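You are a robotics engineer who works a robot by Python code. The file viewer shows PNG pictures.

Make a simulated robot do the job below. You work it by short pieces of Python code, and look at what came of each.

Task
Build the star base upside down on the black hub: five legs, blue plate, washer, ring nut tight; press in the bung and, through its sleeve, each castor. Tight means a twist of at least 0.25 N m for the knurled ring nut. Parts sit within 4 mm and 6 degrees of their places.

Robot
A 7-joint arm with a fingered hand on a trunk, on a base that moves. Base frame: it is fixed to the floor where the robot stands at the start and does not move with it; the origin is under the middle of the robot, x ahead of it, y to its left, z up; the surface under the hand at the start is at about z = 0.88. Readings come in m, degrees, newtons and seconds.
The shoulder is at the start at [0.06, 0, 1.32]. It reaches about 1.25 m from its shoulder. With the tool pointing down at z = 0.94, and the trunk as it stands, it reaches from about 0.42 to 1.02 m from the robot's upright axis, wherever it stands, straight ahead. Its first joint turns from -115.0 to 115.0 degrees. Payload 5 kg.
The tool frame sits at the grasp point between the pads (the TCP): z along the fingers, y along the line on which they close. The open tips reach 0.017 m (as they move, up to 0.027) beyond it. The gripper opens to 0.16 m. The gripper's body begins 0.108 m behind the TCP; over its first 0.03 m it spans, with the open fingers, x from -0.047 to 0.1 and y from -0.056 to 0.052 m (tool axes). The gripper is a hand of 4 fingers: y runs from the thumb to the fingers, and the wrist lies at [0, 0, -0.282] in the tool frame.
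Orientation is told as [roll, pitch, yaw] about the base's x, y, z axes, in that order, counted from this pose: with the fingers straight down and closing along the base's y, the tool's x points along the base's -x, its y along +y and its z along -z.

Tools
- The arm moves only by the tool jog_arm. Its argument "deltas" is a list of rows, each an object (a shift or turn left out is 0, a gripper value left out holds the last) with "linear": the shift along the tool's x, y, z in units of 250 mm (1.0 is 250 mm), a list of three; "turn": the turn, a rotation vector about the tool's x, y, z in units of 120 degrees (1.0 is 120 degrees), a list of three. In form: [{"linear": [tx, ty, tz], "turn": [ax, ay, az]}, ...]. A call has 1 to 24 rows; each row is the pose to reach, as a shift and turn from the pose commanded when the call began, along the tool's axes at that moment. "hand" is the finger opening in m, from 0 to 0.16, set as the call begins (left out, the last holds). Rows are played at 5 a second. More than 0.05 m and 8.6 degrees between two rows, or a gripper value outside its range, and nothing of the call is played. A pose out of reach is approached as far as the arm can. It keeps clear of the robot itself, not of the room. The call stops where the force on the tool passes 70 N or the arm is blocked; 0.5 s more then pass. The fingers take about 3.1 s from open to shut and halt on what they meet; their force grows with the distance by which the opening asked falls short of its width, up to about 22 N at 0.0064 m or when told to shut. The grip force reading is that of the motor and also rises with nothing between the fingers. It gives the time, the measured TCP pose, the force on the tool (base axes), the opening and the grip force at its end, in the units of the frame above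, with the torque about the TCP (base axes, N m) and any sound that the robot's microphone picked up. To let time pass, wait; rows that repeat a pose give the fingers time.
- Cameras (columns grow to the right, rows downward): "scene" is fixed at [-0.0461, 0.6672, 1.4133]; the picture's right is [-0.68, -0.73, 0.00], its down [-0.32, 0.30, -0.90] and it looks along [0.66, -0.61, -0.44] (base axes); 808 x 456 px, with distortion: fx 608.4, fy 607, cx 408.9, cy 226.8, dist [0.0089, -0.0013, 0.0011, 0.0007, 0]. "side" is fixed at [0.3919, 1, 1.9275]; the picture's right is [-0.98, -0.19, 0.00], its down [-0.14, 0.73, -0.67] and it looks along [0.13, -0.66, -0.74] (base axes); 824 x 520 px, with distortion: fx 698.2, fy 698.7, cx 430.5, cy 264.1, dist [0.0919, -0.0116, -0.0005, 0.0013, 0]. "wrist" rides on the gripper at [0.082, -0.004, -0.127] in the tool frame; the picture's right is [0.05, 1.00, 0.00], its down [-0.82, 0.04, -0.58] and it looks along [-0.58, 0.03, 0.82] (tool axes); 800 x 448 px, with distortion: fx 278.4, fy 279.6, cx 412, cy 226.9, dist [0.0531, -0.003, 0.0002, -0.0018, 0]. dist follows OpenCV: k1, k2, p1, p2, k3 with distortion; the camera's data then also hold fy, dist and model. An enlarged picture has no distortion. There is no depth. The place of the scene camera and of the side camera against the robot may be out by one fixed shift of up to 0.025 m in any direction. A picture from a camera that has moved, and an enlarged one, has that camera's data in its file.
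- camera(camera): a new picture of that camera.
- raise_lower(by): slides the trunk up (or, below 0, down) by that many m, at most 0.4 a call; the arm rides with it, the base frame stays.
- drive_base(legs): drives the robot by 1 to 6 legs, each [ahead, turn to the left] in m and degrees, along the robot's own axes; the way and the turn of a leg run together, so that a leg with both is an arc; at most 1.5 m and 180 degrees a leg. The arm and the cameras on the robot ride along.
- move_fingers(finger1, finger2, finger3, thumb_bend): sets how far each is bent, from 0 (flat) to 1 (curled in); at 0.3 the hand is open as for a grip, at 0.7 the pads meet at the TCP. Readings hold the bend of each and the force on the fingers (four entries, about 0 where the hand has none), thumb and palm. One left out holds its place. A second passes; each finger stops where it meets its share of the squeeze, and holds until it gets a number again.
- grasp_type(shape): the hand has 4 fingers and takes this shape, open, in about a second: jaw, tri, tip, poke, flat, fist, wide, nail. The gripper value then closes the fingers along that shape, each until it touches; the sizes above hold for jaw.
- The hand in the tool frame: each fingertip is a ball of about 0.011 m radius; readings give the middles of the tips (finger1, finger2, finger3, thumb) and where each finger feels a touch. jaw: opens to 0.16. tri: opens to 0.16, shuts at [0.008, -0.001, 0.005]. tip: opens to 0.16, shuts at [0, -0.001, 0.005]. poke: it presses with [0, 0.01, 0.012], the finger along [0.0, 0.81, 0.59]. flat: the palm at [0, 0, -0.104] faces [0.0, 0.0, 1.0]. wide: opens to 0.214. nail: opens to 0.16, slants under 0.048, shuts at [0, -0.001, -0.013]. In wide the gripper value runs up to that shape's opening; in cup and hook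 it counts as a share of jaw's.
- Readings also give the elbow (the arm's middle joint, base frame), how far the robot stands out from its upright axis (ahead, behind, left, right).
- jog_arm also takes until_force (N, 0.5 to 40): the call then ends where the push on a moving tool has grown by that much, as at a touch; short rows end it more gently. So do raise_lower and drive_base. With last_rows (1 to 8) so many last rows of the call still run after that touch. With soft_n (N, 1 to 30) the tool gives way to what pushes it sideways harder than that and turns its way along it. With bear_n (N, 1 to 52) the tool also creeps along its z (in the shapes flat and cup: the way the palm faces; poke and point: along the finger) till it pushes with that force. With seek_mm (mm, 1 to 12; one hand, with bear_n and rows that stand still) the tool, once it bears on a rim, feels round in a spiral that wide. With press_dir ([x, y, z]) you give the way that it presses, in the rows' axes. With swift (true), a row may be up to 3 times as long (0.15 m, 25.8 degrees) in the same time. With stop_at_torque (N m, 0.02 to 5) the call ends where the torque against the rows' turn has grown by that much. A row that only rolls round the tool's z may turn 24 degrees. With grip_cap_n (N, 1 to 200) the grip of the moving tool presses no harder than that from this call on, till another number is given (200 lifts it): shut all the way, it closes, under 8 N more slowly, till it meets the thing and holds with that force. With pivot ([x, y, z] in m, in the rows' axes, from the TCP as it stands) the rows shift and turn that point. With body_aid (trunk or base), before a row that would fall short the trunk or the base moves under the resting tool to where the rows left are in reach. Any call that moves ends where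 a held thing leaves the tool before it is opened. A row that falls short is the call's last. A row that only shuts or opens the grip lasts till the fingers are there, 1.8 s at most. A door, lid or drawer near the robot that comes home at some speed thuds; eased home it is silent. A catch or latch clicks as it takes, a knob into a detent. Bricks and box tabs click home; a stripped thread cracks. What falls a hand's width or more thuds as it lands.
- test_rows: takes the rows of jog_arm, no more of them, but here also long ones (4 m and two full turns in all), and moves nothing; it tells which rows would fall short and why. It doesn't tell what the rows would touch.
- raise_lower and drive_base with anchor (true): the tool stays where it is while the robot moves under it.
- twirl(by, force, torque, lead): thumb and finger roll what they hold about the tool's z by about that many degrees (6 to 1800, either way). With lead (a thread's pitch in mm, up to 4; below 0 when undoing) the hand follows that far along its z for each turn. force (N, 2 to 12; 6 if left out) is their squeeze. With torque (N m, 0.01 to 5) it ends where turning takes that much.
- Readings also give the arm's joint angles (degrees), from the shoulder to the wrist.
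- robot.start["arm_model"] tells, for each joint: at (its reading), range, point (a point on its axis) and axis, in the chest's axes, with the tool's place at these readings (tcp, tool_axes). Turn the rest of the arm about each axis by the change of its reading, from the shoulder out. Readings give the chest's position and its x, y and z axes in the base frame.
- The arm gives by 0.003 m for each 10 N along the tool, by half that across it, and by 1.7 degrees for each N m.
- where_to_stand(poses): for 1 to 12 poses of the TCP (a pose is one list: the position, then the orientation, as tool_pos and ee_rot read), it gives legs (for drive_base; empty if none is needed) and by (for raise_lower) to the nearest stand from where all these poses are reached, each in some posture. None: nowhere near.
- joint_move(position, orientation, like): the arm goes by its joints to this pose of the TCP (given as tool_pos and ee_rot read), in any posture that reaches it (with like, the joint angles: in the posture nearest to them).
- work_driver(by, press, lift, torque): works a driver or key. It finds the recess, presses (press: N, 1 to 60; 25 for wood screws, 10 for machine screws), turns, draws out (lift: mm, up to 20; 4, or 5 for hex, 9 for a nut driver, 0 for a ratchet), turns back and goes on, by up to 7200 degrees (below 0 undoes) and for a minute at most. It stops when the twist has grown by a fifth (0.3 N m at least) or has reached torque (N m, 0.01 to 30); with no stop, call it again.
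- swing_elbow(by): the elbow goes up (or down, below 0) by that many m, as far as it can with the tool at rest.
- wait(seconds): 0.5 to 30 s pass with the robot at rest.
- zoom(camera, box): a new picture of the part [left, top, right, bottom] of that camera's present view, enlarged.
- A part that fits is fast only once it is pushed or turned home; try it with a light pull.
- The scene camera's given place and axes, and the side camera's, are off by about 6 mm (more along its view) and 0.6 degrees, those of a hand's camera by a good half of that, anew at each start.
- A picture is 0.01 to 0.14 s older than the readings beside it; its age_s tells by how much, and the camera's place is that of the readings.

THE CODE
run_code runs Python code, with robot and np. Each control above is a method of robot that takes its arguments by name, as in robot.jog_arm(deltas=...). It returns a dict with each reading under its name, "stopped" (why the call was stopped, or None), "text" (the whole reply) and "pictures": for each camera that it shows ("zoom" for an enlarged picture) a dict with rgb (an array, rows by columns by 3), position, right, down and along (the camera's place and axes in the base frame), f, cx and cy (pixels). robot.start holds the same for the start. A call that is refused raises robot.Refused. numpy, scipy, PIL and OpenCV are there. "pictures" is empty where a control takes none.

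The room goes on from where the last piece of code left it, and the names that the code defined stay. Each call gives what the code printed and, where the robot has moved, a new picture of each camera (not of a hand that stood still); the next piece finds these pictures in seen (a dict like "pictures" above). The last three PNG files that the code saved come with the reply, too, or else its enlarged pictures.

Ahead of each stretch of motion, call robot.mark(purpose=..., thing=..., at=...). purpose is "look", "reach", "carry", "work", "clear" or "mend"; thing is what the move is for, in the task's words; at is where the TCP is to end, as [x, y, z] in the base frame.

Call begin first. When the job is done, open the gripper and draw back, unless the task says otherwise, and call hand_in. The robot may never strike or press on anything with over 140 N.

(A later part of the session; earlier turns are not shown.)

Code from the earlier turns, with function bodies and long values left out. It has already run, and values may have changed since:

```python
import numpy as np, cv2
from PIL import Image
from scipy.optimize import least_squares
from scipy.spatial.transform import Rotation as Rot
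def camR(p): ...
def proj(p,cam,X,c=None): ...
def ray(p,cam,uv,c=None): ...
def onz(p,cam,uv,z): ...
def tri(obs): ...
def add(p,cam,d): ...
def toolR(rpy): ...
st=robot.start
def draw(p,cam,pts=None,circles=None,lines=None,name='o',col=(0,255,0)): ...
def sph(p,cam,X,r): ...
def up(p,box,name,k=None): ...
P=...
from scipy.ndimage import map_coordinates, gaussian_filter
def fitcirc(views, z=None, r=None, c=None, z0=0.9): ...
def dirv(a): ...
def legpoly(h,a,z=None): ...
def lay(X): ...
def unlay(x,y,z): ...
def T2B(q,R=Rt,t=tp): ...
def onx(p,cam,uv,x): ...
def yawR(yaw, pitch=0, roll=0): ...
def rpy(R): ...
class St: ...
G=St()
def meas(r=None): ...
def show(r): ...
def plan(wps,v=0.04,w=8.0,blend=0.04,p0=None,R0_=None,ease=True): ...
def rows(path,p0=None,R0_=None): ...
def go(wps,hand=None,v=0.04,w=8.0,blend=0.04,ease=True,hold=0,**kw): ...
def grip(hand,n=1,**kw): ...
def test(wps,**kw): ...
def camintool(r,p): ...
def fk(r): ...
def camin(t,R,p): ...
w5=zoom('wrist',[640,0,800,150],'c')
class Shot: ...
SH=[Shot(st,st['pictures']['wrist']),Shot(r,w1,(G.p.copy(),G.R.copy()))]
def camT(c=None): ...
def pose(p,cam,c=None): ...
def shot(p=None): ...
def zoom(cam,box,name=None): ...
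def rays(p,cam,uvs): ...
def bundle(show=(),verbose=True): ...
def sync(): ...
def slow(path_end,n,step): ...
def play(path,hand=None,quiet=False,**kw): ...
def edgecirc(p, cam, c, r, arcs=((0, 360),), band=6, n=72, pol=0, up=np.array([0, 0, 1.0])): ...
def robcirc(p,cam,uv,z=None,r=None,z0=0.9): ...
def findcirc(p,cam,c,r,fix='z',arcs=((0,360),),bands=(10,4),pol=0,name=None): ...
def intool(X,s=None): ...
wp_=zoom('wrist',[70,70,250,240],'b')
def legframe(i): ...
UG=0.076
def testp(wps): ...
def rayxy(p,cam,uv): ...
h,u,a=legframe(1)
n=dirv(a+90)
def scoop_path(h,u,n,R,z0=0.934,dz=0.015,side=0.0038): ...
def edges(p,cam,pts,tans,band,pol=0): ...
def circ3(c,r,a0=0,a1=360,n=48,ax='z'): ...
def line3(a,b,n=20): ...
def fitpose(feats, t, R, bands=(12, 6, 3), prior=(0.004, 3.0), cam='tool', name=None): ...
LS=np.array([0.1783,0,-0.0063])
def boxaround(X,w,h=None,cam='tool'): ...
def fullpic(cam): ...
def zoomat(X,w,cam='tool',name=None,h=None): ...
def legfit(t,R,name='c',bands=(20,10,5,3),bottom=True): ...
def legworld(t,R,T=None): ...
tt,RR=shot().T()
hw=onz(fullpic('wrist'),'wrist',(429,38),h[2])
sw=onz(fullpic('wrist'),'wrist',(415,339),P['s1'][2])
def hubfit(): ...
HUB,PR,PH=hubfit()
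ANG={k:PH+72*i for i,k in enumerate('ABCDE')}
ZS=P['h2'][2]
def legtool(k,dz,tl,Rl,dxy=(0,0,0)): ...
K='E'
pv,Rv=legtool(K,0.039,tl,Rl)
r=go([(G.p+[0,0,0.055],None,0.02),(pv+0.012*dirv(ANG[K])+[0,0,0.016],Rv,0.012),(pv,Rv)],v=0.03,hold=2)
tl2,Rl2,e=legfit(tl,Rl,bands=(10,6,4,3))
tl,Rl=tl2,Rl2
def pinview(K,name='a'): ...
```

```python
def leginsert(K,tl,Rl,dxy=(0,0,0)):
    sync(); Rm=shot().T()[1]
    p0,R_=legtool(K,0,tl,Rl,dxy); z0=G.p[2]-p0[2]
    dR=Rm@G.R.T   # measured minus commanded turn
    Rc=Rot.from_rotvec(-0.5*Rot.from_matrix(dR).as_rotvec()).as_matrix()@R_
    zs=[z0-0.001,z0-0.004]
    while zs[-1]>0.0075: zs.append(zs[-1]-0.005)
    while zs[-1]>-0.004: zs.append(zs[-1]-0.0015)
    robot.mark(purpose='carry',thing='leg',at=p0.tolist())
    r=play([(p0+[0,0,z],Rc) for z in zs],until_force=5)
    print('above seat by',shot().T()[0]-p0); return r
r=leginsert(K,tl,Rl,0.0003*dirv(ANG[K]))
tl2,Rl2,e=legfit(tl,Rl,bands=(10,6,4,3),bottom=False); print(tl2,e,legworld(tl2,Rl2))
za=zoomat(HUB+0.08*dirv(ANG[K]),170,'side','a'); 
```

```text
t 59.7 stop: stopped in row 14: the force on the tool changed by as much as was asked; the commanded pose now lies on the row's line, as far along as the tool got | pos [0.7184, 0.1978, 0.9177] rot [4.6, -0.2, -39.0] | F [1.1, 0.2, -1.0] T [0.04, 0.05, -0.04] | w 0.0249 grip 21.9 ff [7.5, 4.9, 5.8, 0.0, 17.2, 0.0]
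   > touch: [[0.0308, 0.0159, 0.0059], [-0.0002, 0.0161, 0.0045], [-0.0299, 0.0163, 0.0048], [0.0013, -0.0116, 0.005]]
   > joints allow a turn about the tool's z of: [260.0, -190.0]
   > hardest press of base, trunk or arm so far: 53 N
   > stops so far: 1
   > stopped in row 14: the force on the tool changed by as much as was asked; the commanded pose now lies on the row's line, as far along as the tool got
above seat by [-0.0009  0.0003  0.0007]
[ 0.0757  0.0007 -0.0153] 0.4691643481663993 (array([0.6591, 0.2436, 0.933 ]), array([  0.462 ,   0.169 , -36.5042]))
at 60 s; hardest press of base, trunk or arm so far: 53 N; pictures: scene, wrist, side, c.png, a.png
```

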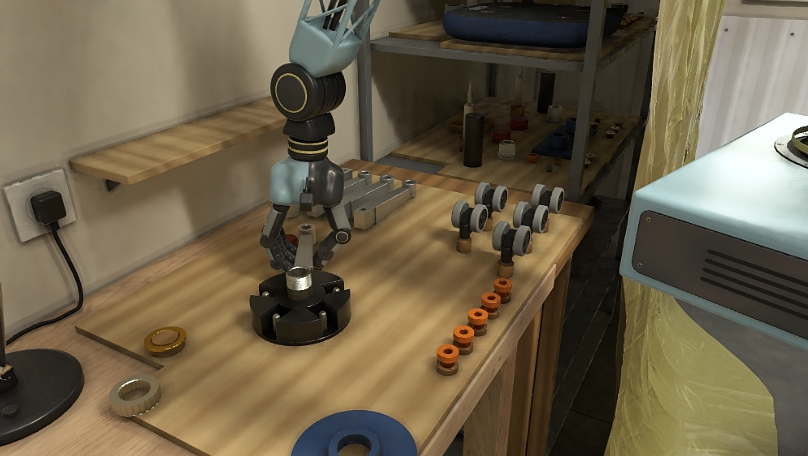

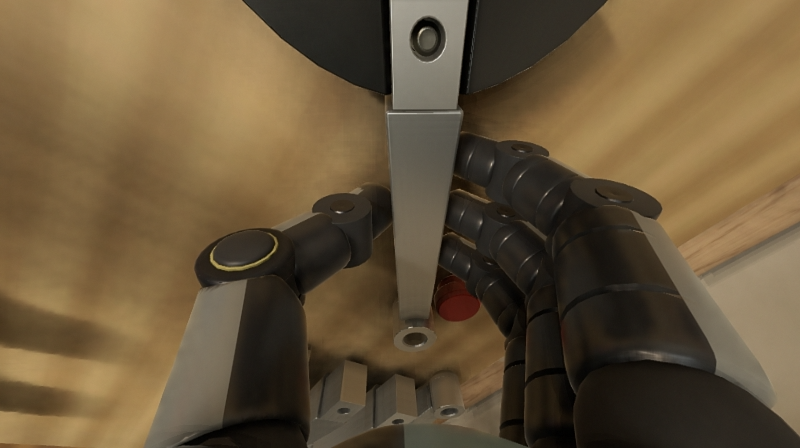

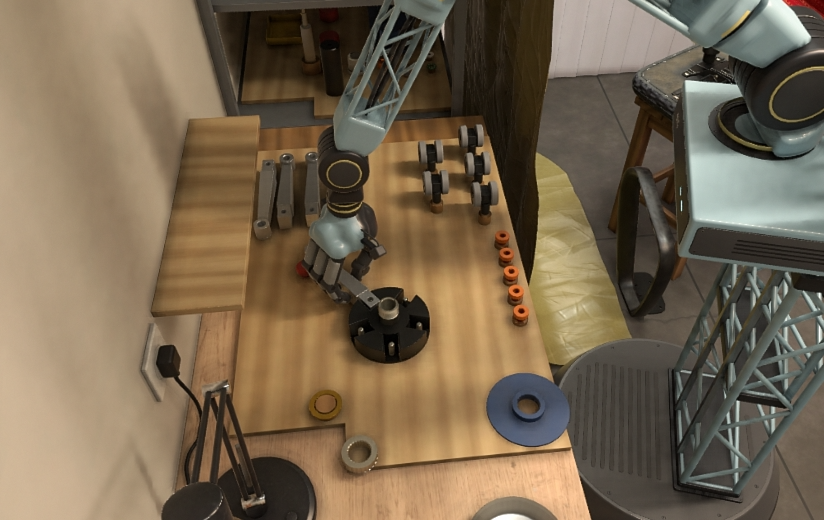

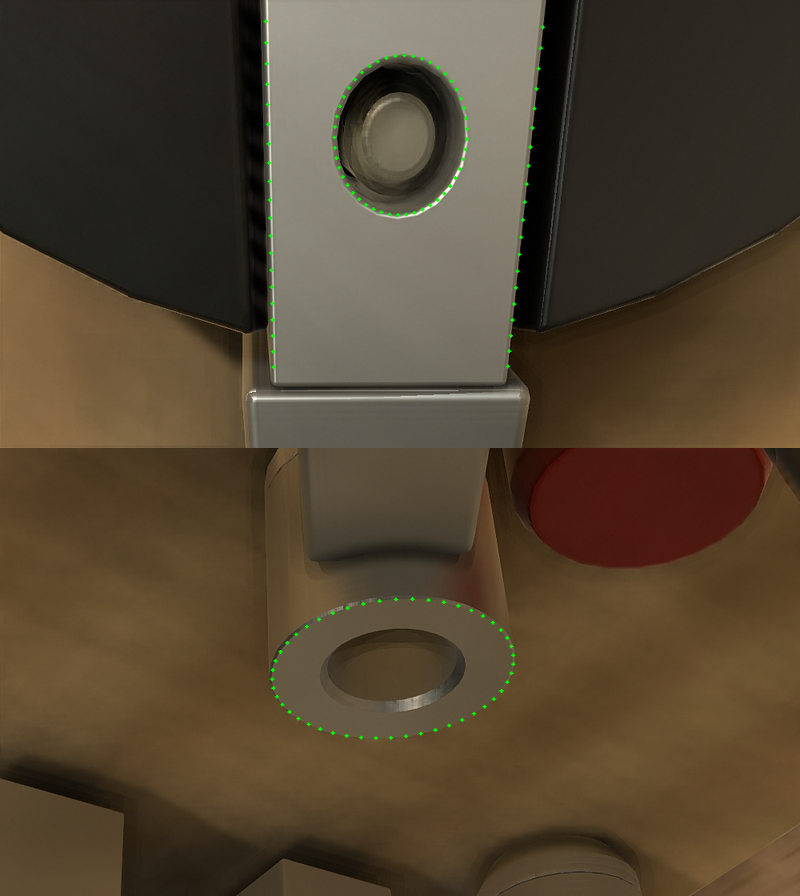

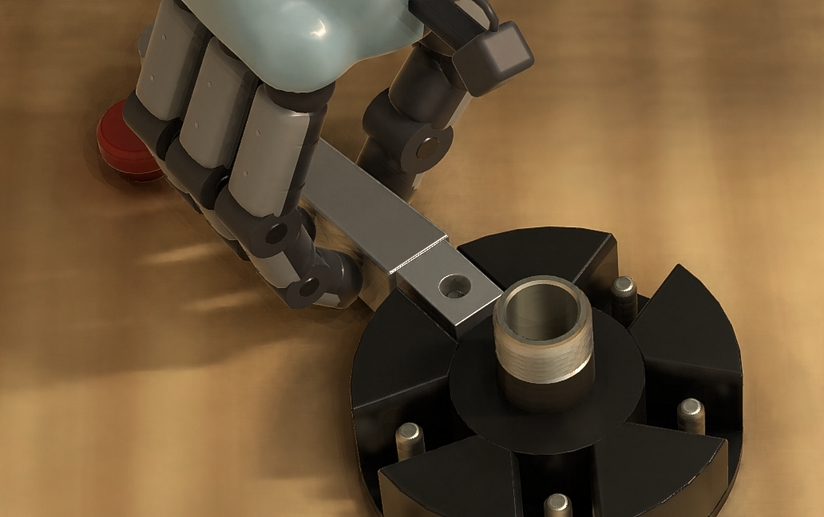

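```python
def release_leg(w=0.038):
    robot.mark(purpose='clear',thing='leg',at=(G.p+[0,0,0.045]).tolist())
    return grip(w,n=1)
def leg_pre(i,via=(),z=0.962):
    h,u,a=legframe(i); Rg=yawR(a,0,-3.5); n=dirv(a+90)
    pre=h+UG*u-n*0.0038; pre[2]=z
    robot.mark(purpose='reach',thing='leg',at=pre.tolist())
    r=go([(np.r_[G.p[:2],0.975],None,0.025)]+list(via)+[(pre+[0,0,0.012],Rg,0.012),(pre,Rg)],v=0.04)
    print(r['elbow']); return r
def leg_measure(i):
    h,u,a=legframe(i); tt,RR=shot().T()
    tl_,Rl_,e=legfit((h-tt)@RR,RR.T@Rot.from_euler('z',a,degrees=True).as_matrix(),bands=(16,8,4,3))
    hw,ang=legworld(tl_,Rl_); print('leg',i,hw,ang,'est',h,a,e)
    # put it back on its known height along the camera's ray
    c=pose(fullpic('wrist'),'wrist')[1]; hw=c+(hw-c)*(h[2]-c[2])/(hw[2]-c[2])
    return hw,dirv(ang[2]),ang[2]
sync(); release_leg()
leg_pre(2)
h,u,a=leg_measure(2)
za=zoomat(HUB+0.06*dirv(ANG['E']),135,'side','a'); zb=zoomat(HUB+0.06*dirv(ANG['E']),135,'scene','b')
```

```text
t 61.2 stop: None | pos [0.7177, 0.1955, 0.9159] rot [4.6, -0.3, -39.0] | F [-0.4, 0.4, -0.1] T [0.01, -0.02, -0.04] | w 0.0382 grip 0.0 ff [0.1, 0.0, 0.0, 0.1, 0.0, 0.1]
   > mean force: [0.32, 0.49, 0.27]
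   > joints allow a turn about the tool's z of: [260.0, -190.0]
   > hardest press of base, trunk or arm so far: 53 N
   > stops so far: 1
t 63.9 stop: None | pos [0.8012, -0.0535, 0.961] rot [3.4, -0.1, -72.1] | F [-0.2, -0.5, 1.0] T [0.01, 0.02, 0.0] | w 0.0383 grip 0.0 ff [0.1, 0.1, 0.0, 0.1, 0.0, 0.1]
   > joints allow a turn about the tool's z of: [240.0, -190.0]
   > hardest press of base, trunk or arm so far: 53 N
   > stops so far: 1
[0.4812, -0.0296, 1.5887]
leg 2 [0.7822 0.0215 0.933 ] [ -0.2379   0.1658 -72.3931] est [0.7829 0.022  0.932 ] -72.43557611623127 0.5275587278220558
at 64 s; hardest press of base, trunk or arm so far: 53 N; pictures: scene, wrist, side, c.png, a.png, b.png
```

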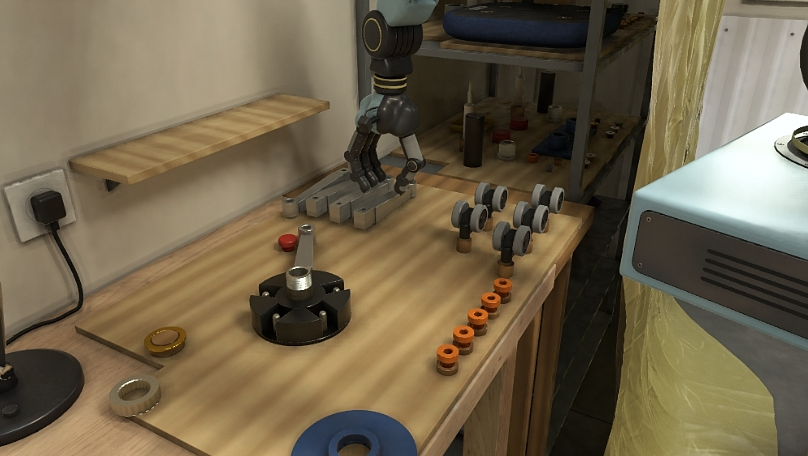

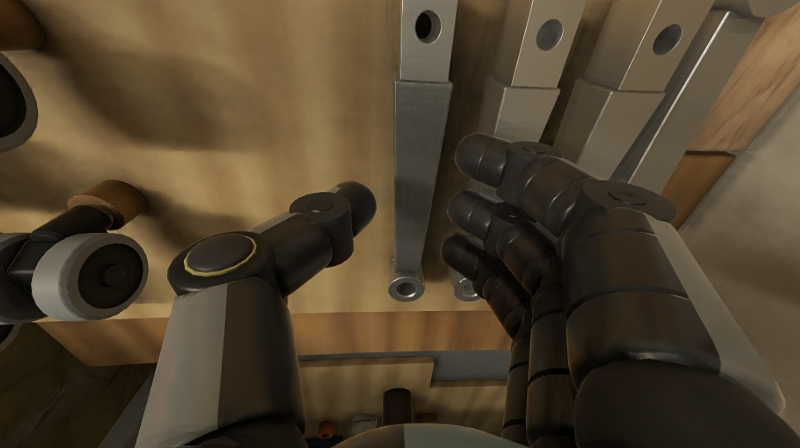

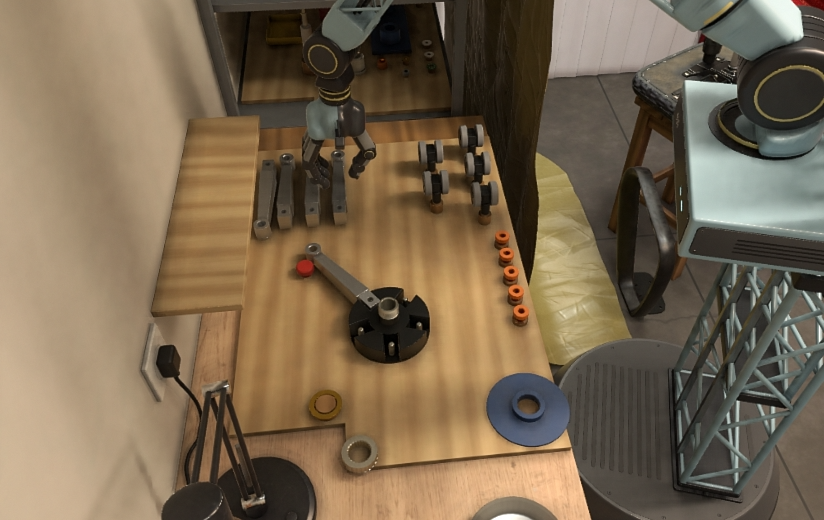

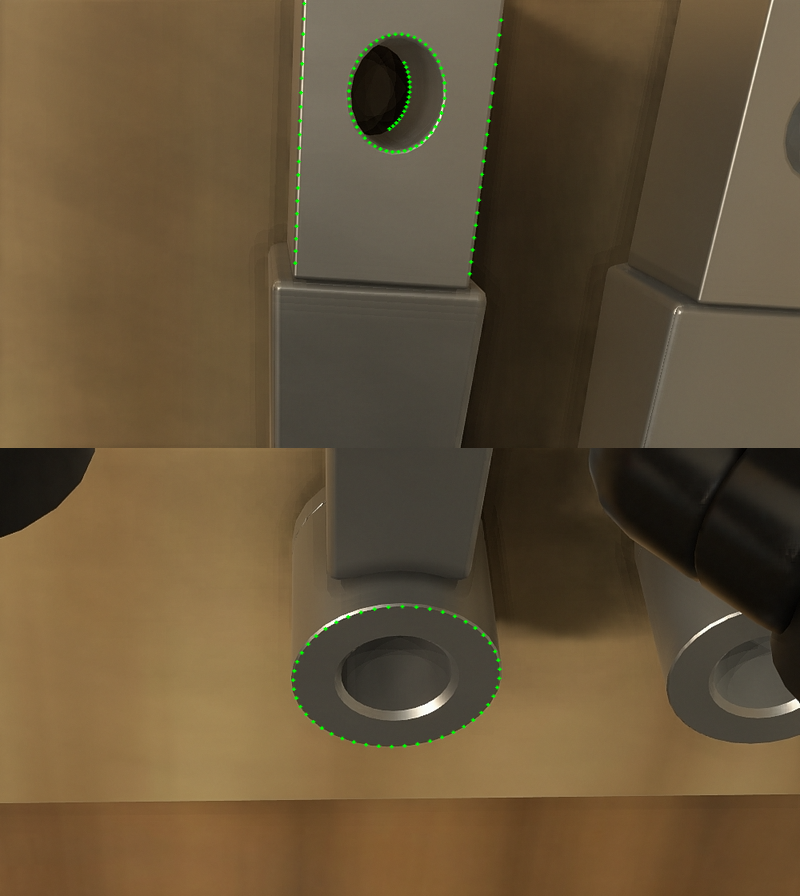

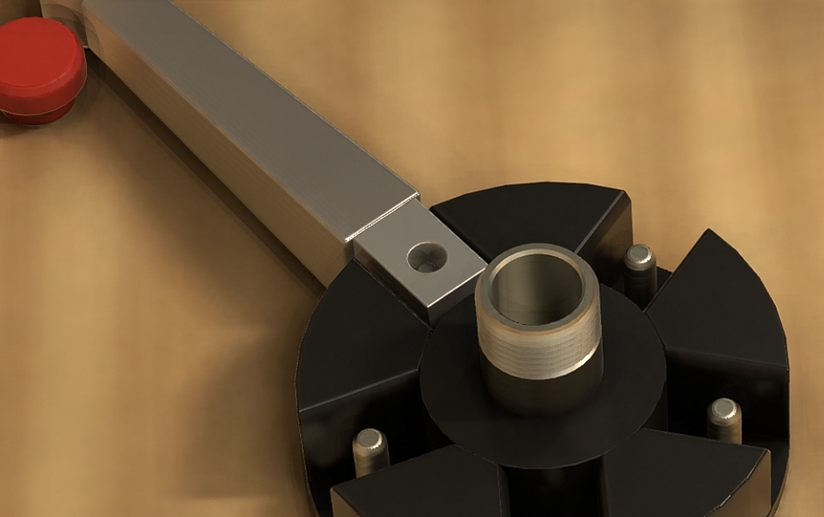

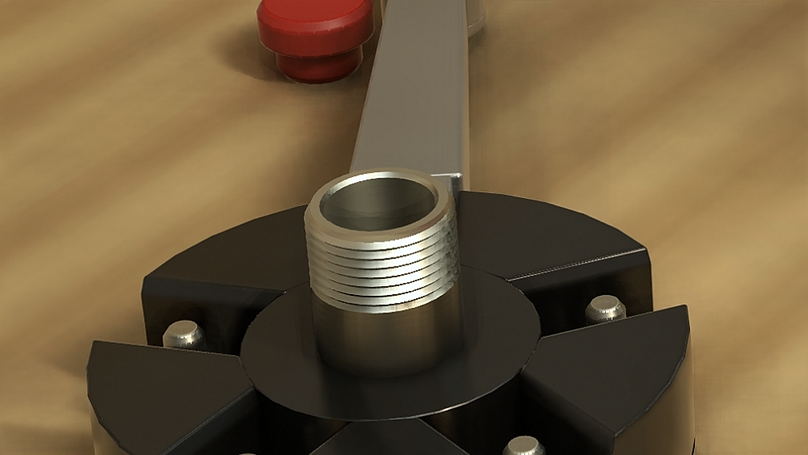

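```python
def zat(p,cam,uv,xy):
    t,d=ray(p,cam,uv); s=((np.array(xy[:2])-t[:2])@d[:2])/(d[:2]@d[:2]); return t+s*d
print('hole E',zat(za,'side',(427,257),HUB+PR*dirv(ANG['E'])),'post',zat(za,'side',(536,285),HUB),'core',zat(za,'side',(543,367),HUB))
def leg_take(h,u,a):
    sync(); n=dirv(a+90); Rg=yawR(a,0,-3.5)
    path,p2=scoop_path(h,u,n,Rg,z0=0.935)
    robot.mark(purpose='reach',thing='leg',at=p2.tolist())
    r=play(path,until_force=6)
    if r['stopped']: return None
    r=grip(0.0,n=1)
    t_,R_,e=legfit(TL0,RL0); print(t_,e,legworld(t_,R_),r['finger forces']); return t_,R_
TL0,RL0=tl.copy(),Rl.copy()
def leg_carry(K,tl,Rl,via=(),out=0.012):
    sync(); pv,Rv=legtool(K,0.039,tl,Rl)
    robot.mark(purpose='carry',thing='leg',at=legtool(K,0,tl,Rl)[0].tolist())
    r=go([(G.p+[0,0,0.057],None,0.02)]+list(via)+[(pv+out*dirv(ANG[K])+[0,0,0.016],Rv,0.012),(pv,Rv)],v=0.035,hold=1)
    t_,R_,e=legfit(tl,Rl,bands=(10,6,4,3),name=None); hw,an=legworld(t_,R_); print(t_,e,an,ANG[K],'off',hw-HUB-PR*dirv(ANG[K]),r['elbow'])
    pinview(K); return t_,R_
q=leg_take(h,u,a)
if q is not None and min(G.r['finger forces'][:3])>2:
    K='A'; tl,Rl=leg_carry(K,*q,via=[(unlay(0.79,-0.08,0.978),yawR(-15,0,-4),0.08)],out=0.005)
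```

```text
hole E [0.6593 0.2434 0.9322] post [0.6165 0.2756 0.9686] core [0.6162 0.2755 0.9308]
t 66.6 stop: None | pos [0.7881, -0.0542, 0.919] rot [3.4, -0.2, -72.6] | F [0.2, 0.2, 0.9] T [-0.01, -0.06, 0.02] | w 0.0383 grip 0.1 ff [0.2, 0.3, 0.5, 0.0, 0.0, 0.0]
   > touch: [-, [0.0, 0.0199, 0.006], [-0.0298, 0.0211, 0.0068], -]
   > joints allow a turn about the tool's z of: [240.0, -190.0]
   > hardest press of base, trunk or arm so far: 53 N
   > stops so far: 1
t 68.9 stop: None | pos [0.7882, -0.0543, 0.9195] rot [3.3, -0.1, -72.5] | F [-0.2, 0.7, 0.0] T [0.01, 0.01, -0.02] | w 0.0245 grip 22.1 ff [6.9, 5.1, 6.8, 0.1, 18.7, 0.0]
   > mean force: [0.18, 0.06, 0.13]
   > touch: [[0.0298, 0.0192, 0.0051], [0.0001, 0.0195, 0.0049], [-0.0301, 0.0188, 0.0054], [0.0016, -0.0076, 0.0038]]
   > joints allow a turn about the tool's z of: [240.0, -190.0]
   > hardest press of base, trunk or arm so far: 53 N
   > stops so far: 1
[ 0.0757  0.002  -0.0094] 0.8485015582834573 (array([0.7673, 0.0181, 0.9295]), array([ -1.4682,  -1.0356, -70.1744])) [6.9, 5.1, 6.8, 0.1, 18.7, 0.0]
t 73.0 stop: None | pos [0.7234, 0.3491, 0.9627] rot [4.7, 0.8, 33.0] | F [0.1, -0.3, -3.6] T [0.0, 0.01, 0.02] | w 0.0242 grip 21.5 ff [6.7, 4.7, 6.4, 0.0, 18.0, 0.0]
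   > touch: [[0.0299, 0.0187, 0.0055], [-0.0003, 0.0182, 0.0054], [-0.03, 0.0188, 0.0058], [0.001, -0.0091, 0.0035]]
   > joints allow a turn about the tool's z of: [310.0, -110.0]
   > hardest press of base, trunk or arm so far: 53 N
   > stops so far: 1
[ 0.0762  0.0021 -0.0124] 0.6952238611493737 [-0.9979  0.7528 35.4535] 35.584657325784605 off [-0.0003  0.0009  0.0501] [0.4924, 0.0942, 1.5569]
at 73 s; hardest press of base, trunk or arm so far: 53 N; pictures: scene, wrist, side, c.png, a.png
```

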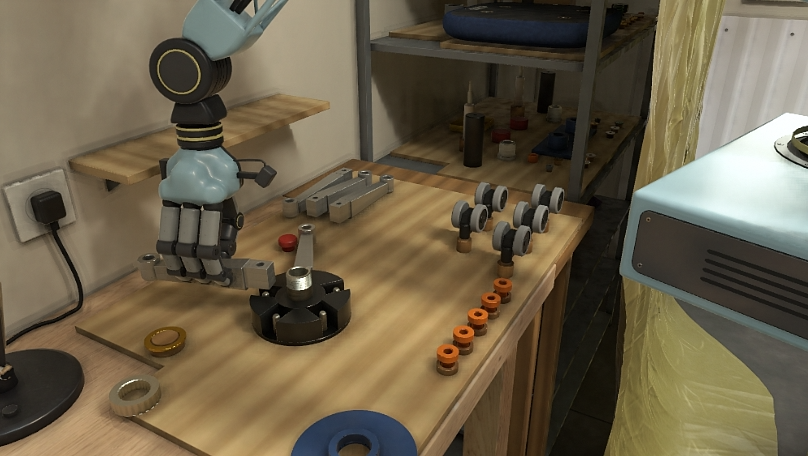

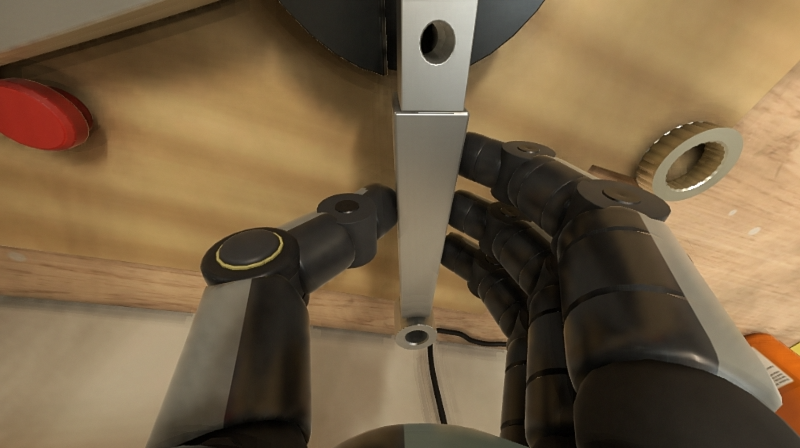

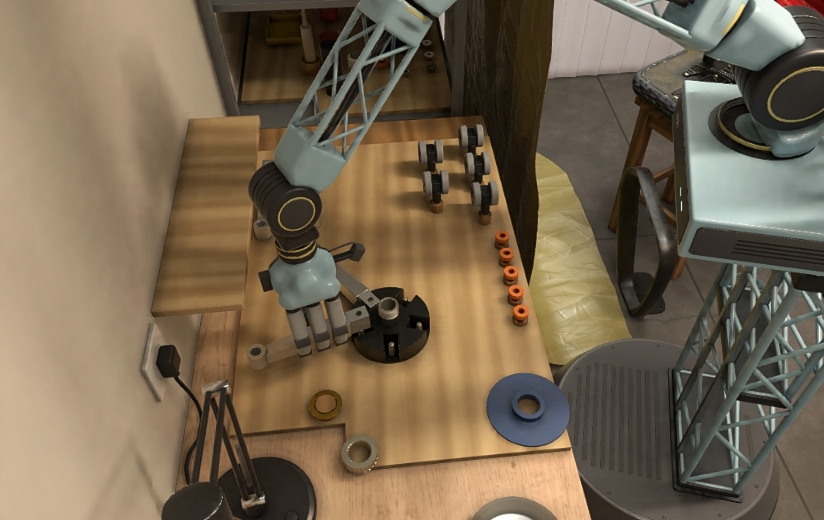

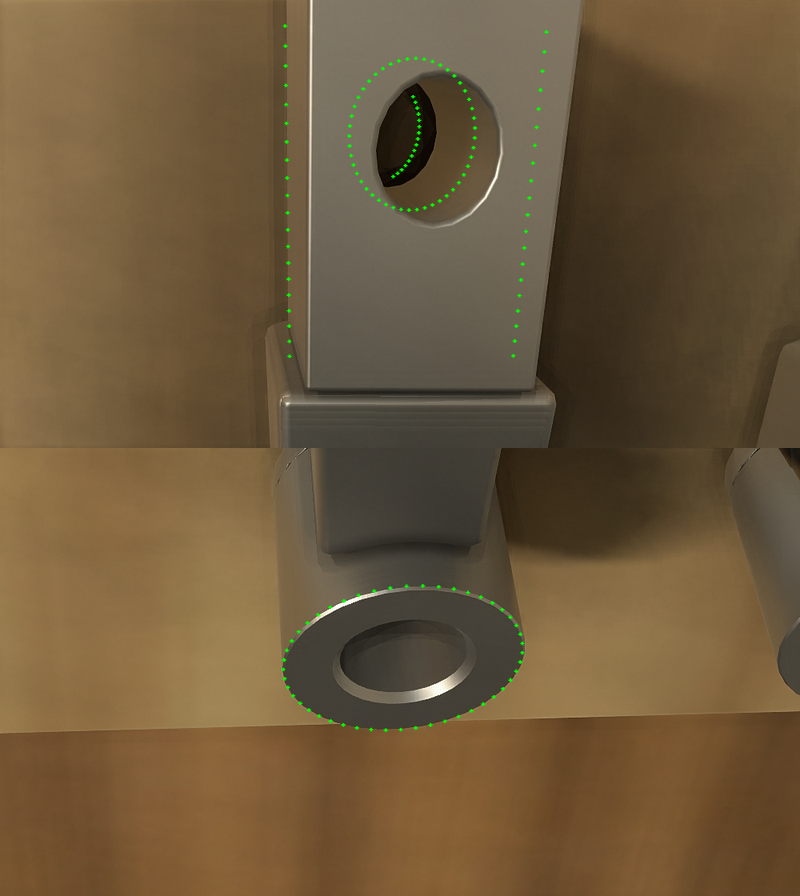

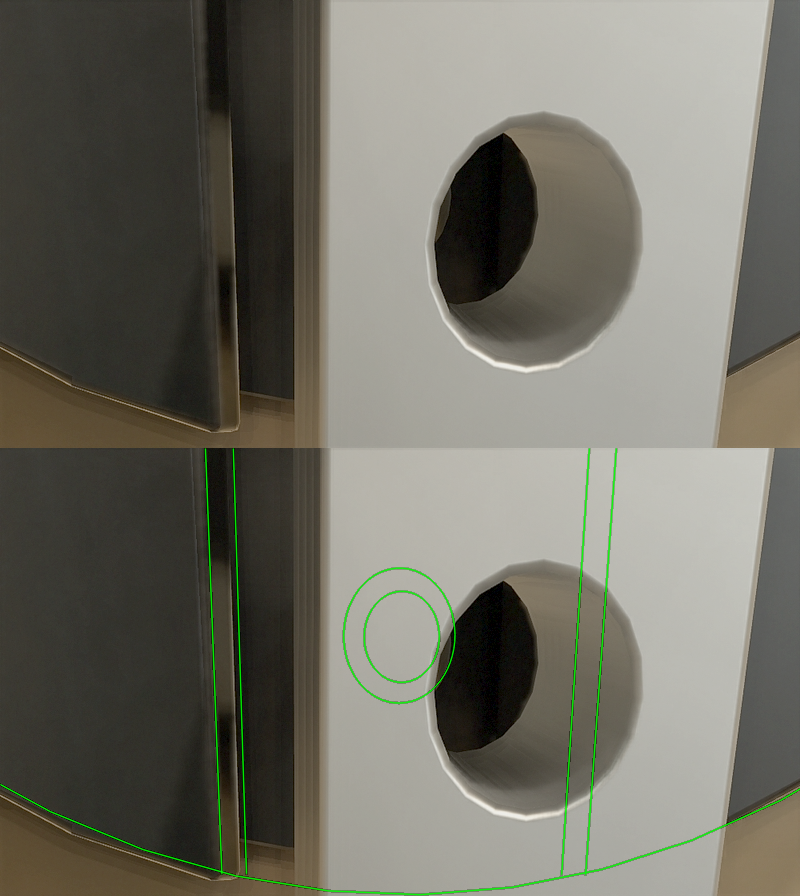

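```python
def coarse(p,cam,pts,tans,rng=45):
    # best picture shift for a set of edge points
    im=gaussian_filter(p['rgb'].astype(np.float32),(1.5,1.5,0)); gy,gx=np.gradient(im,axis=(0,1))
    u=proj(p,cam,pts); tg=proj(p,cam,pts+tans*1e-4)-u; tg/=np.linalg.norm(tg,axis=1)[:,None]; nn=np.c_[tg[:,1],-tg[:,0]]
    S=np.zeros((2*rng+1,2*rng+1)); pad=rng+2
    gx=np.pad(gx,((pad,pad),(pad,pad),(0,0))); gy=np.pad(gy,((pad,pad),(pad,pad),(0,0)))
    for (x,y),(a,b) in zip(np.round(u).astype(int),nn):
        if 0<=x<im.shape[1] and 0<=y<im.shape[0]:
            sl=(slice(y+pad-rng,y+pad+rng+1),slice(x+pad-rng,x+pad+rng+1))
            S+=np.minimum(np.linalg.norm(a*gx[sl]+b*gy[sl],axis=2),4.0)
    j,i=np.unravel_index(S.argmax(),S.shape); return np.array([i-rng,j-rng],float)
def shifted(p,cam,X,d):
    R,t=pose(p,cam); u=proj(p,cam,X)[0]+d; t,dd=rays(p,cam,[u]); dd=dd[0]
    return t,dd
def legfit(t,R,name='c',bands=(8,5,3),bottom=True,rng=55):
    pa=zoomat(t+R@[0.005,0,0],220); pb=zoomat(t+R@LS,140)
    F=[(pa,circ3([0,0,0],0.0059)),(pa,line3([-0.008,0.0117,0],[0.019,0.0117,0],8)),(pa,line3([-0.008,-0.0117,0],[0.019,-0.0117,0],8)),(pb,circ3(LS,0.0152))]
    up=R[:,2]; new=[]
    for p,fs,X in ((pa,F[:3],t),(pb,F[3:],t+R@LS)):
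        d=coarse(p,'tool',np.vstack([f[1][0] for f in fs])@R.T+t,np.vstack([f[1][1] for f in fs])@R.T,rng)
        o,dd=shifted(p,'tool',X,d); new.append(o+dd*((X-o)@up)/(dd@up))
    e1=new[1]-new[0]; e1-=up*(e1@up); e1/=np.linalg.norm(e1); R=np.c_[e1,np.cross(up,e1),up]; t=new[0]
    t,R,e=fitpose(F,t,R,bands=(8,5),prior=(0.003,0.003,0.002,0.5,1,1))
    if bottom:
        cpos=(camT()[1]-t)@R; a=np.degrees(np.arctan2(-cpos[1],-cpos[0])); f=circ3([0,0,-0.0335],0.0057,a-40,a+40,16)
        F.append((pa,f))
    t,R,e=fitpose(F,t,R,bands=(10,5,3),prior=(0.004,0.004,0.003,2,2,2),name=name)
    return t,R,e
def slotfit(K,p):
    # shift of the slot as seen, against where it should be
    R=Rot.from_euler('z',ANG[K],degrees=True).as_matrix(); t=np.r_[HUB[:2],ZS]
    return t,R
tl,Rl,e=legfit(TL0,RL0); hw,an=legworld(tl,Rl); print(tl,e,an,ANG[K],'off',hw-HUB-PR*dirv(ANG[K]))
pp=pinview(K)
def slotcorner(p,K,uv):
    X=onz(p,'wrist',uv,ZS)-HUB; return np.array([X@dirv(ANG[K]),X@dirv(ANG[K]+90)])
print(slotcorner(pp,K,(217,432)), SH[-1].ts)
```

```text
[ 0.075   0.0038 -0.0142] 0.5263919957881364 [-0.3393  0.8864 34.7674] 35.584657325784605 off [-0.0002  0.0029  0.052 ]
[ 0.0705 -0.0154] [[0.7234 0.3491 0.9627]
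 [0.7252 0.3475 0.9625]
 [0.7243 0.3488 0.962 ]]
at 73 s; hardest press of base, trunk or arm so far: 53 N; pictures: c.png, a.png
```

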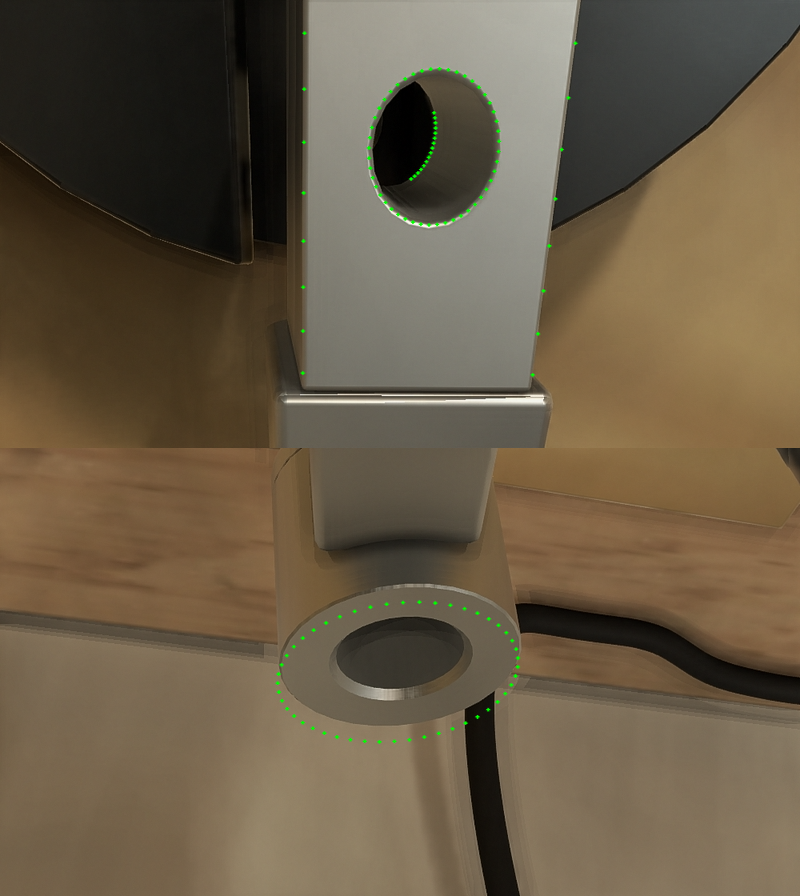

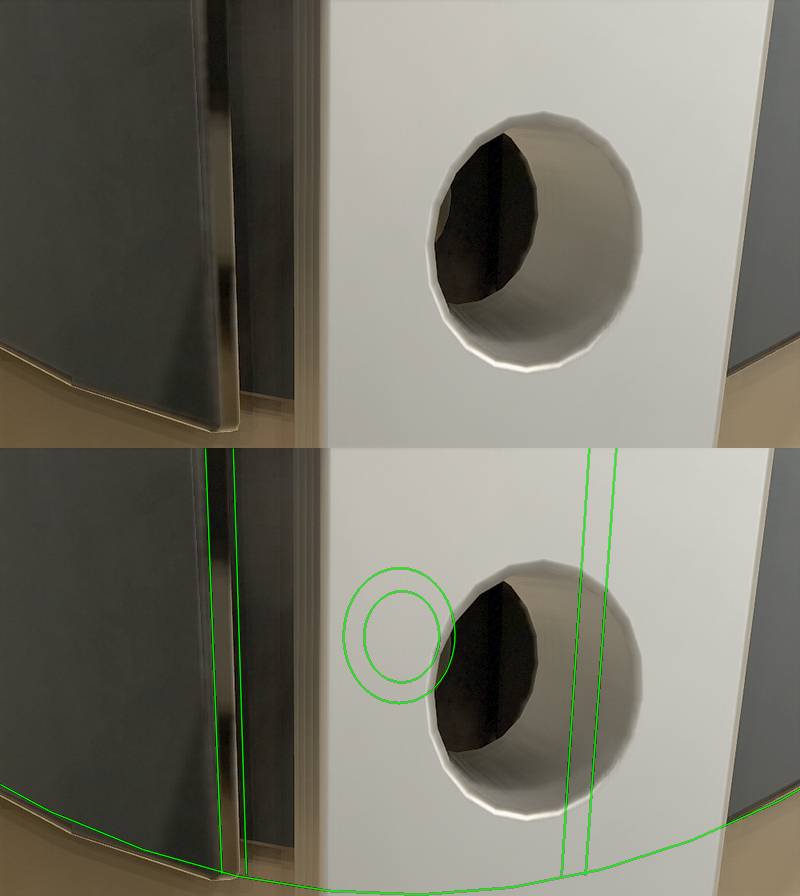

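```python
def legfit(t,R,name='c',bottom=True,rng=55,bands=None):
    pa=zoomat(t+R@[0.005,0,0],220); pb=zoomat(t+R@LS,140)
    F=[(pa,circ3([0,0,0],0.0059)),(pa,line3([-0.008,0.0117,0],[0.019,0.0117,0],10)),(pa,line3([-0.008,-0.0117,0],[0.019,-0.0117,0],10)),(pb,circ3(LS,0.0152))]
    up=R[:,2]; new=[]
    for p,fs,X in ((pa,F[:3],t),(pb,F[3:],t+R@LS)):
        d=coarse(p,'tool',np.vstack([f[1][0] for f in fs])@R.T+t,np.vstack([f[1][1] for f in fs])@R.T,rng)
        o,dd=shifted(p,'tool',X,d); new.append(o+dd*((X-o)@up)/(dd@up))
    t=new[0]; b=(t-o)@dd; s=b+np.sqrt(b*b-(t-o)@(t-o)+LS@LS); S=o+s*dd
    R=Rot.align_vectors([S-t,R[:,1]],[LS,[0,1,0]],weights=[1e4,1])[0].as_matrix()
    t,R,e=fitpose(F,t,R,bands=(8,5),prior=(0.003,0.003,0.002,0.5,1,1))
    if bottom:
        cpos=(camT()[1]-t)@R; a=np.degrees(np.arctan2(-cpos[1],-cpos[0])); F.append((pa,circ3([0,0,-0.0335],0.0057,a-40,a+40,16)))
    t,R,e=fitpose(F,t,R,bands=(10,5,3),prior=(0.004,0.004,0.003,2,2,2),name=name)
    return t,R,e
tl,Rl,e=legfit(TL0,RL0); hw,an=legworld(tl,Rl); print(tl,e,an,ANG[K],'off',hw-HUB-PR*dirv(ANG[K]))
if e<0.7 and abs(an[0])<2 and abs(an[1])<2:
    r=leginsert(K,tl,Rl,0.0004*dirv(ANG[K])-0.0003*dirv(ANG[K]+90))
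    tl2,Rl2,e=legfit(tl,Rl,bottom=False,name='b'); print(tl2,e,legworld(tl2,Rl2))
```

```text
[ 0.0749  0.0041 -0.0122] 0.49159706155216165 [-0.6003  0.9783 34.8212] 35.584657325784605 off [-0.0004  0.0033  0.0501]
t 76.1 stop: stopped in row 13: the force on the tool changed by as much as was asked; the commanded pose now lies on the row's line, as far along as the tool got | pos [0.7222, 0.3469, 0.9198] rot [5.4, 0.0, 34.1] | F [-0.4, 0.2, -1.3] T [-0.03, -0.02, -0.03] | w 0.0248 grip 22.0 ff [7.1, 5.5, 6.7, 0.0, 18.8, 0.0]
   > touch: [[0.0299, 0.0176, 0.0048], [0.0002, 0.0189, 0.0044], [-0.0306, 0.0178, 0.005], [0.0012, -0.0085, 0.004]]
   > joints allow a turn about the tool's z of: [310.0, -110.0]
   > hardest press of base, trunk or arm so far: 53 N
   > stops so far: 1
   > stopped in row 13: the force on the tool changed by as much as was asked; the commanded pose now lies on the row's line, as far along as the tool got
above seat by [-0.0011 -0.0011  0.0001]
[ 0.0751  0.0039 -0.0136] 0.27603977951194897 (array([0.66  , 0.3053, 0.9338]), array([ 0.9328,  0.3515, 35.6614]))
at 76 s; hardest press of base, trunk or arm so far: 53 N; pictures: scene, wrist, side, c.png, b.png
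```

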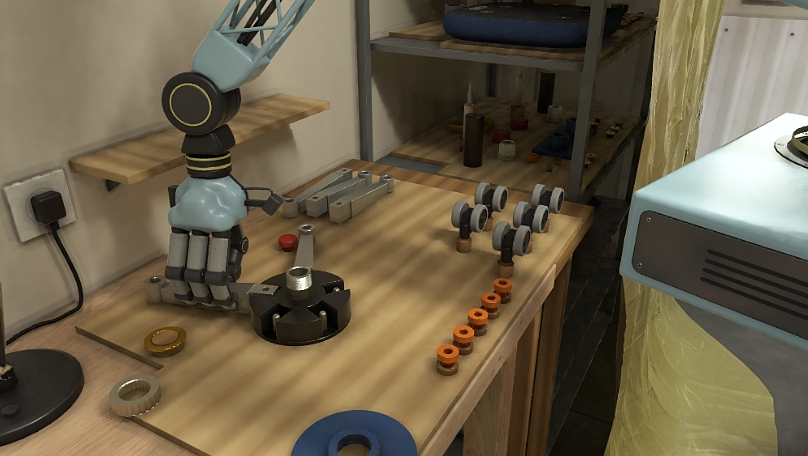

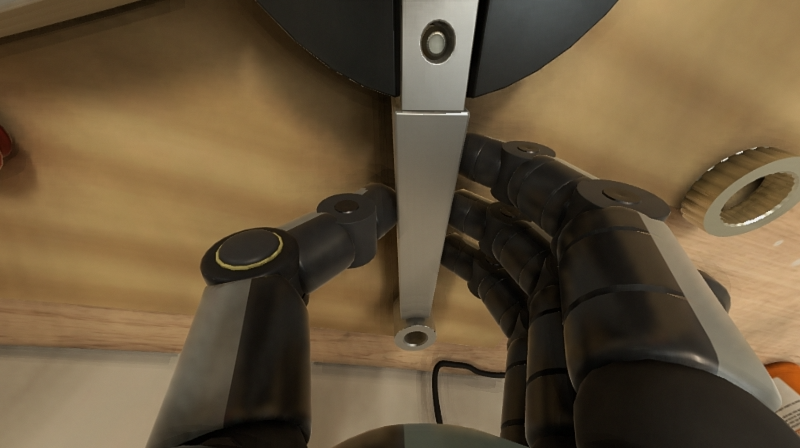

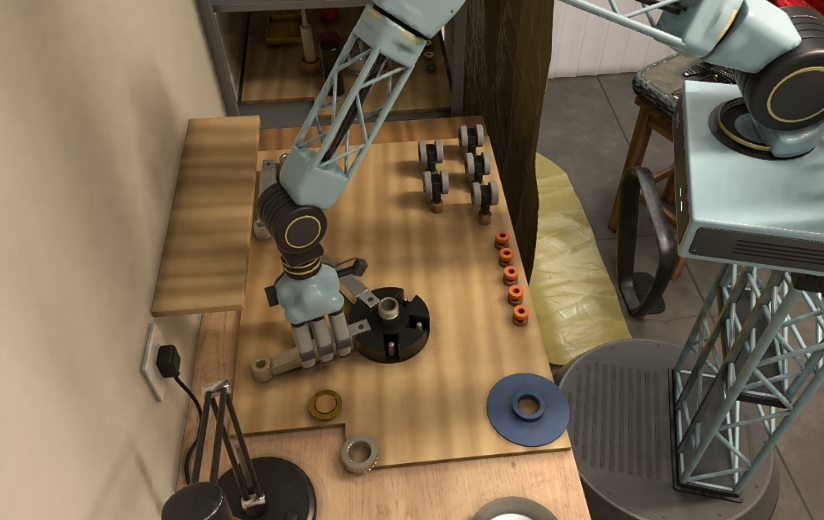

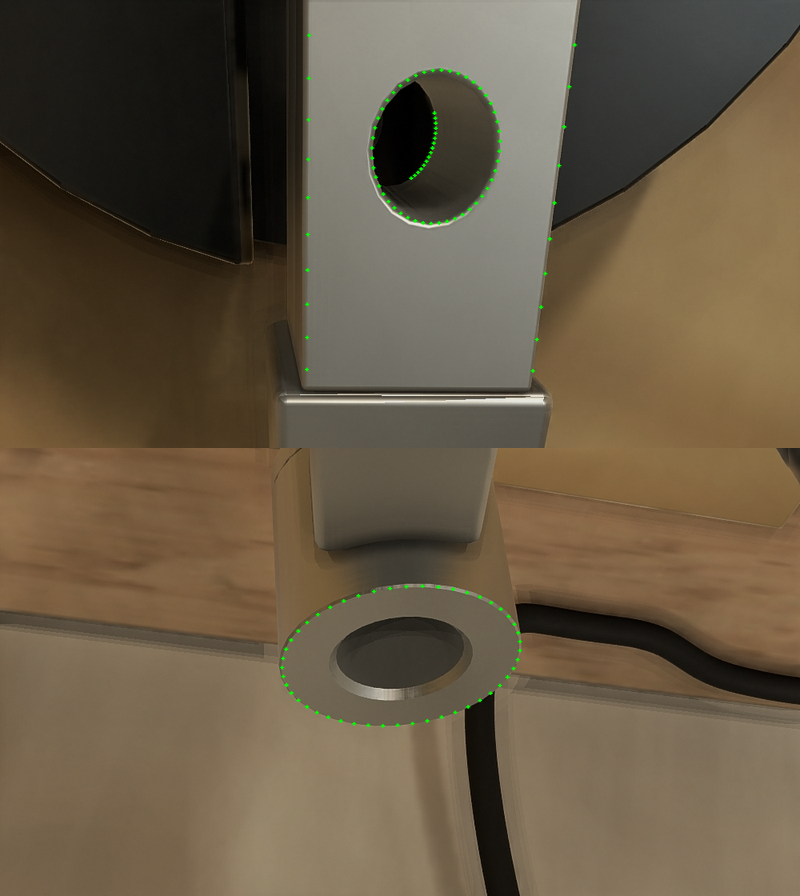

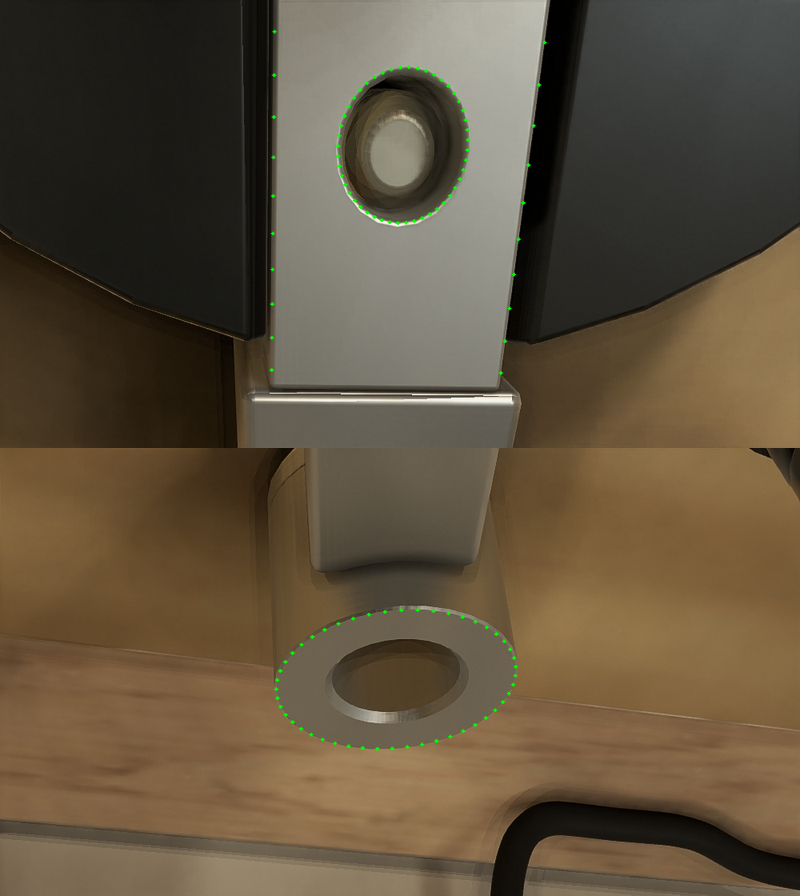

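```python
TL0,RL0=(TL0+tl)/2,Rot.from_matrix([RL0,Rl]).mean().as_matrix()
sync(); release_leg(0.040)
leg_pre(3,via=[(unlay(0.775,-0.06,0.978),yawR(-22,0,-3.5),0.08)])
h,u,a=leg_measure(3)
za=zoomat(HUB+0.06*dirv(ANG['A']),135,'side','a')
```

```text
t 77.6 stop: None | pos [0.723, 0.3447, 0.92] rot [5.4, 0.0, 34.0] | F [0.4, 0.0, 0.3] T [0.0, 0.02, -0.01] | w 0.0413 grip 0.0 ff [0.0, 0.0, 0.0, 0.0, 0.1, 0.0]
   > mean force: [-0.05, 0.65, -0.06]
   > joints allow a turn about the tool's z of: [310.0, -110.0]
   > hardest press of base, trunk or arm so far: 53 N
   > stops so far: 1
t 81.5 stop: None | pos [0.8542, -0.0329, 0.9634] rot [3.3, -0.1, -72.2] | F [-0.3, 0.1, -0.5] T [0.02, 0.01, 0.01] | w 0.0394 grip 0.0 ff [0.1, 0.0, 0.0, 0.1, 0.0, 0.0]
   > joints allow a turn about the tool's z of: [230.0, -190.0]
   > hardest press of base, trunk or arm so far: 53 N
   > stops so far: 1
[0.4999, -0.0234, 1.5575]
leg 3 [0.8356 0.0387 0.9326] [ -0.1686   0.0301 -72.4565] est [0.8362 0.0389 0.932 ] -72.45005431628452 0.43911019600187506
at 82 s; hardest press of base, trunk or arm so far: 53 N; pictures: scene, wrist, side, c.png, a.png
```

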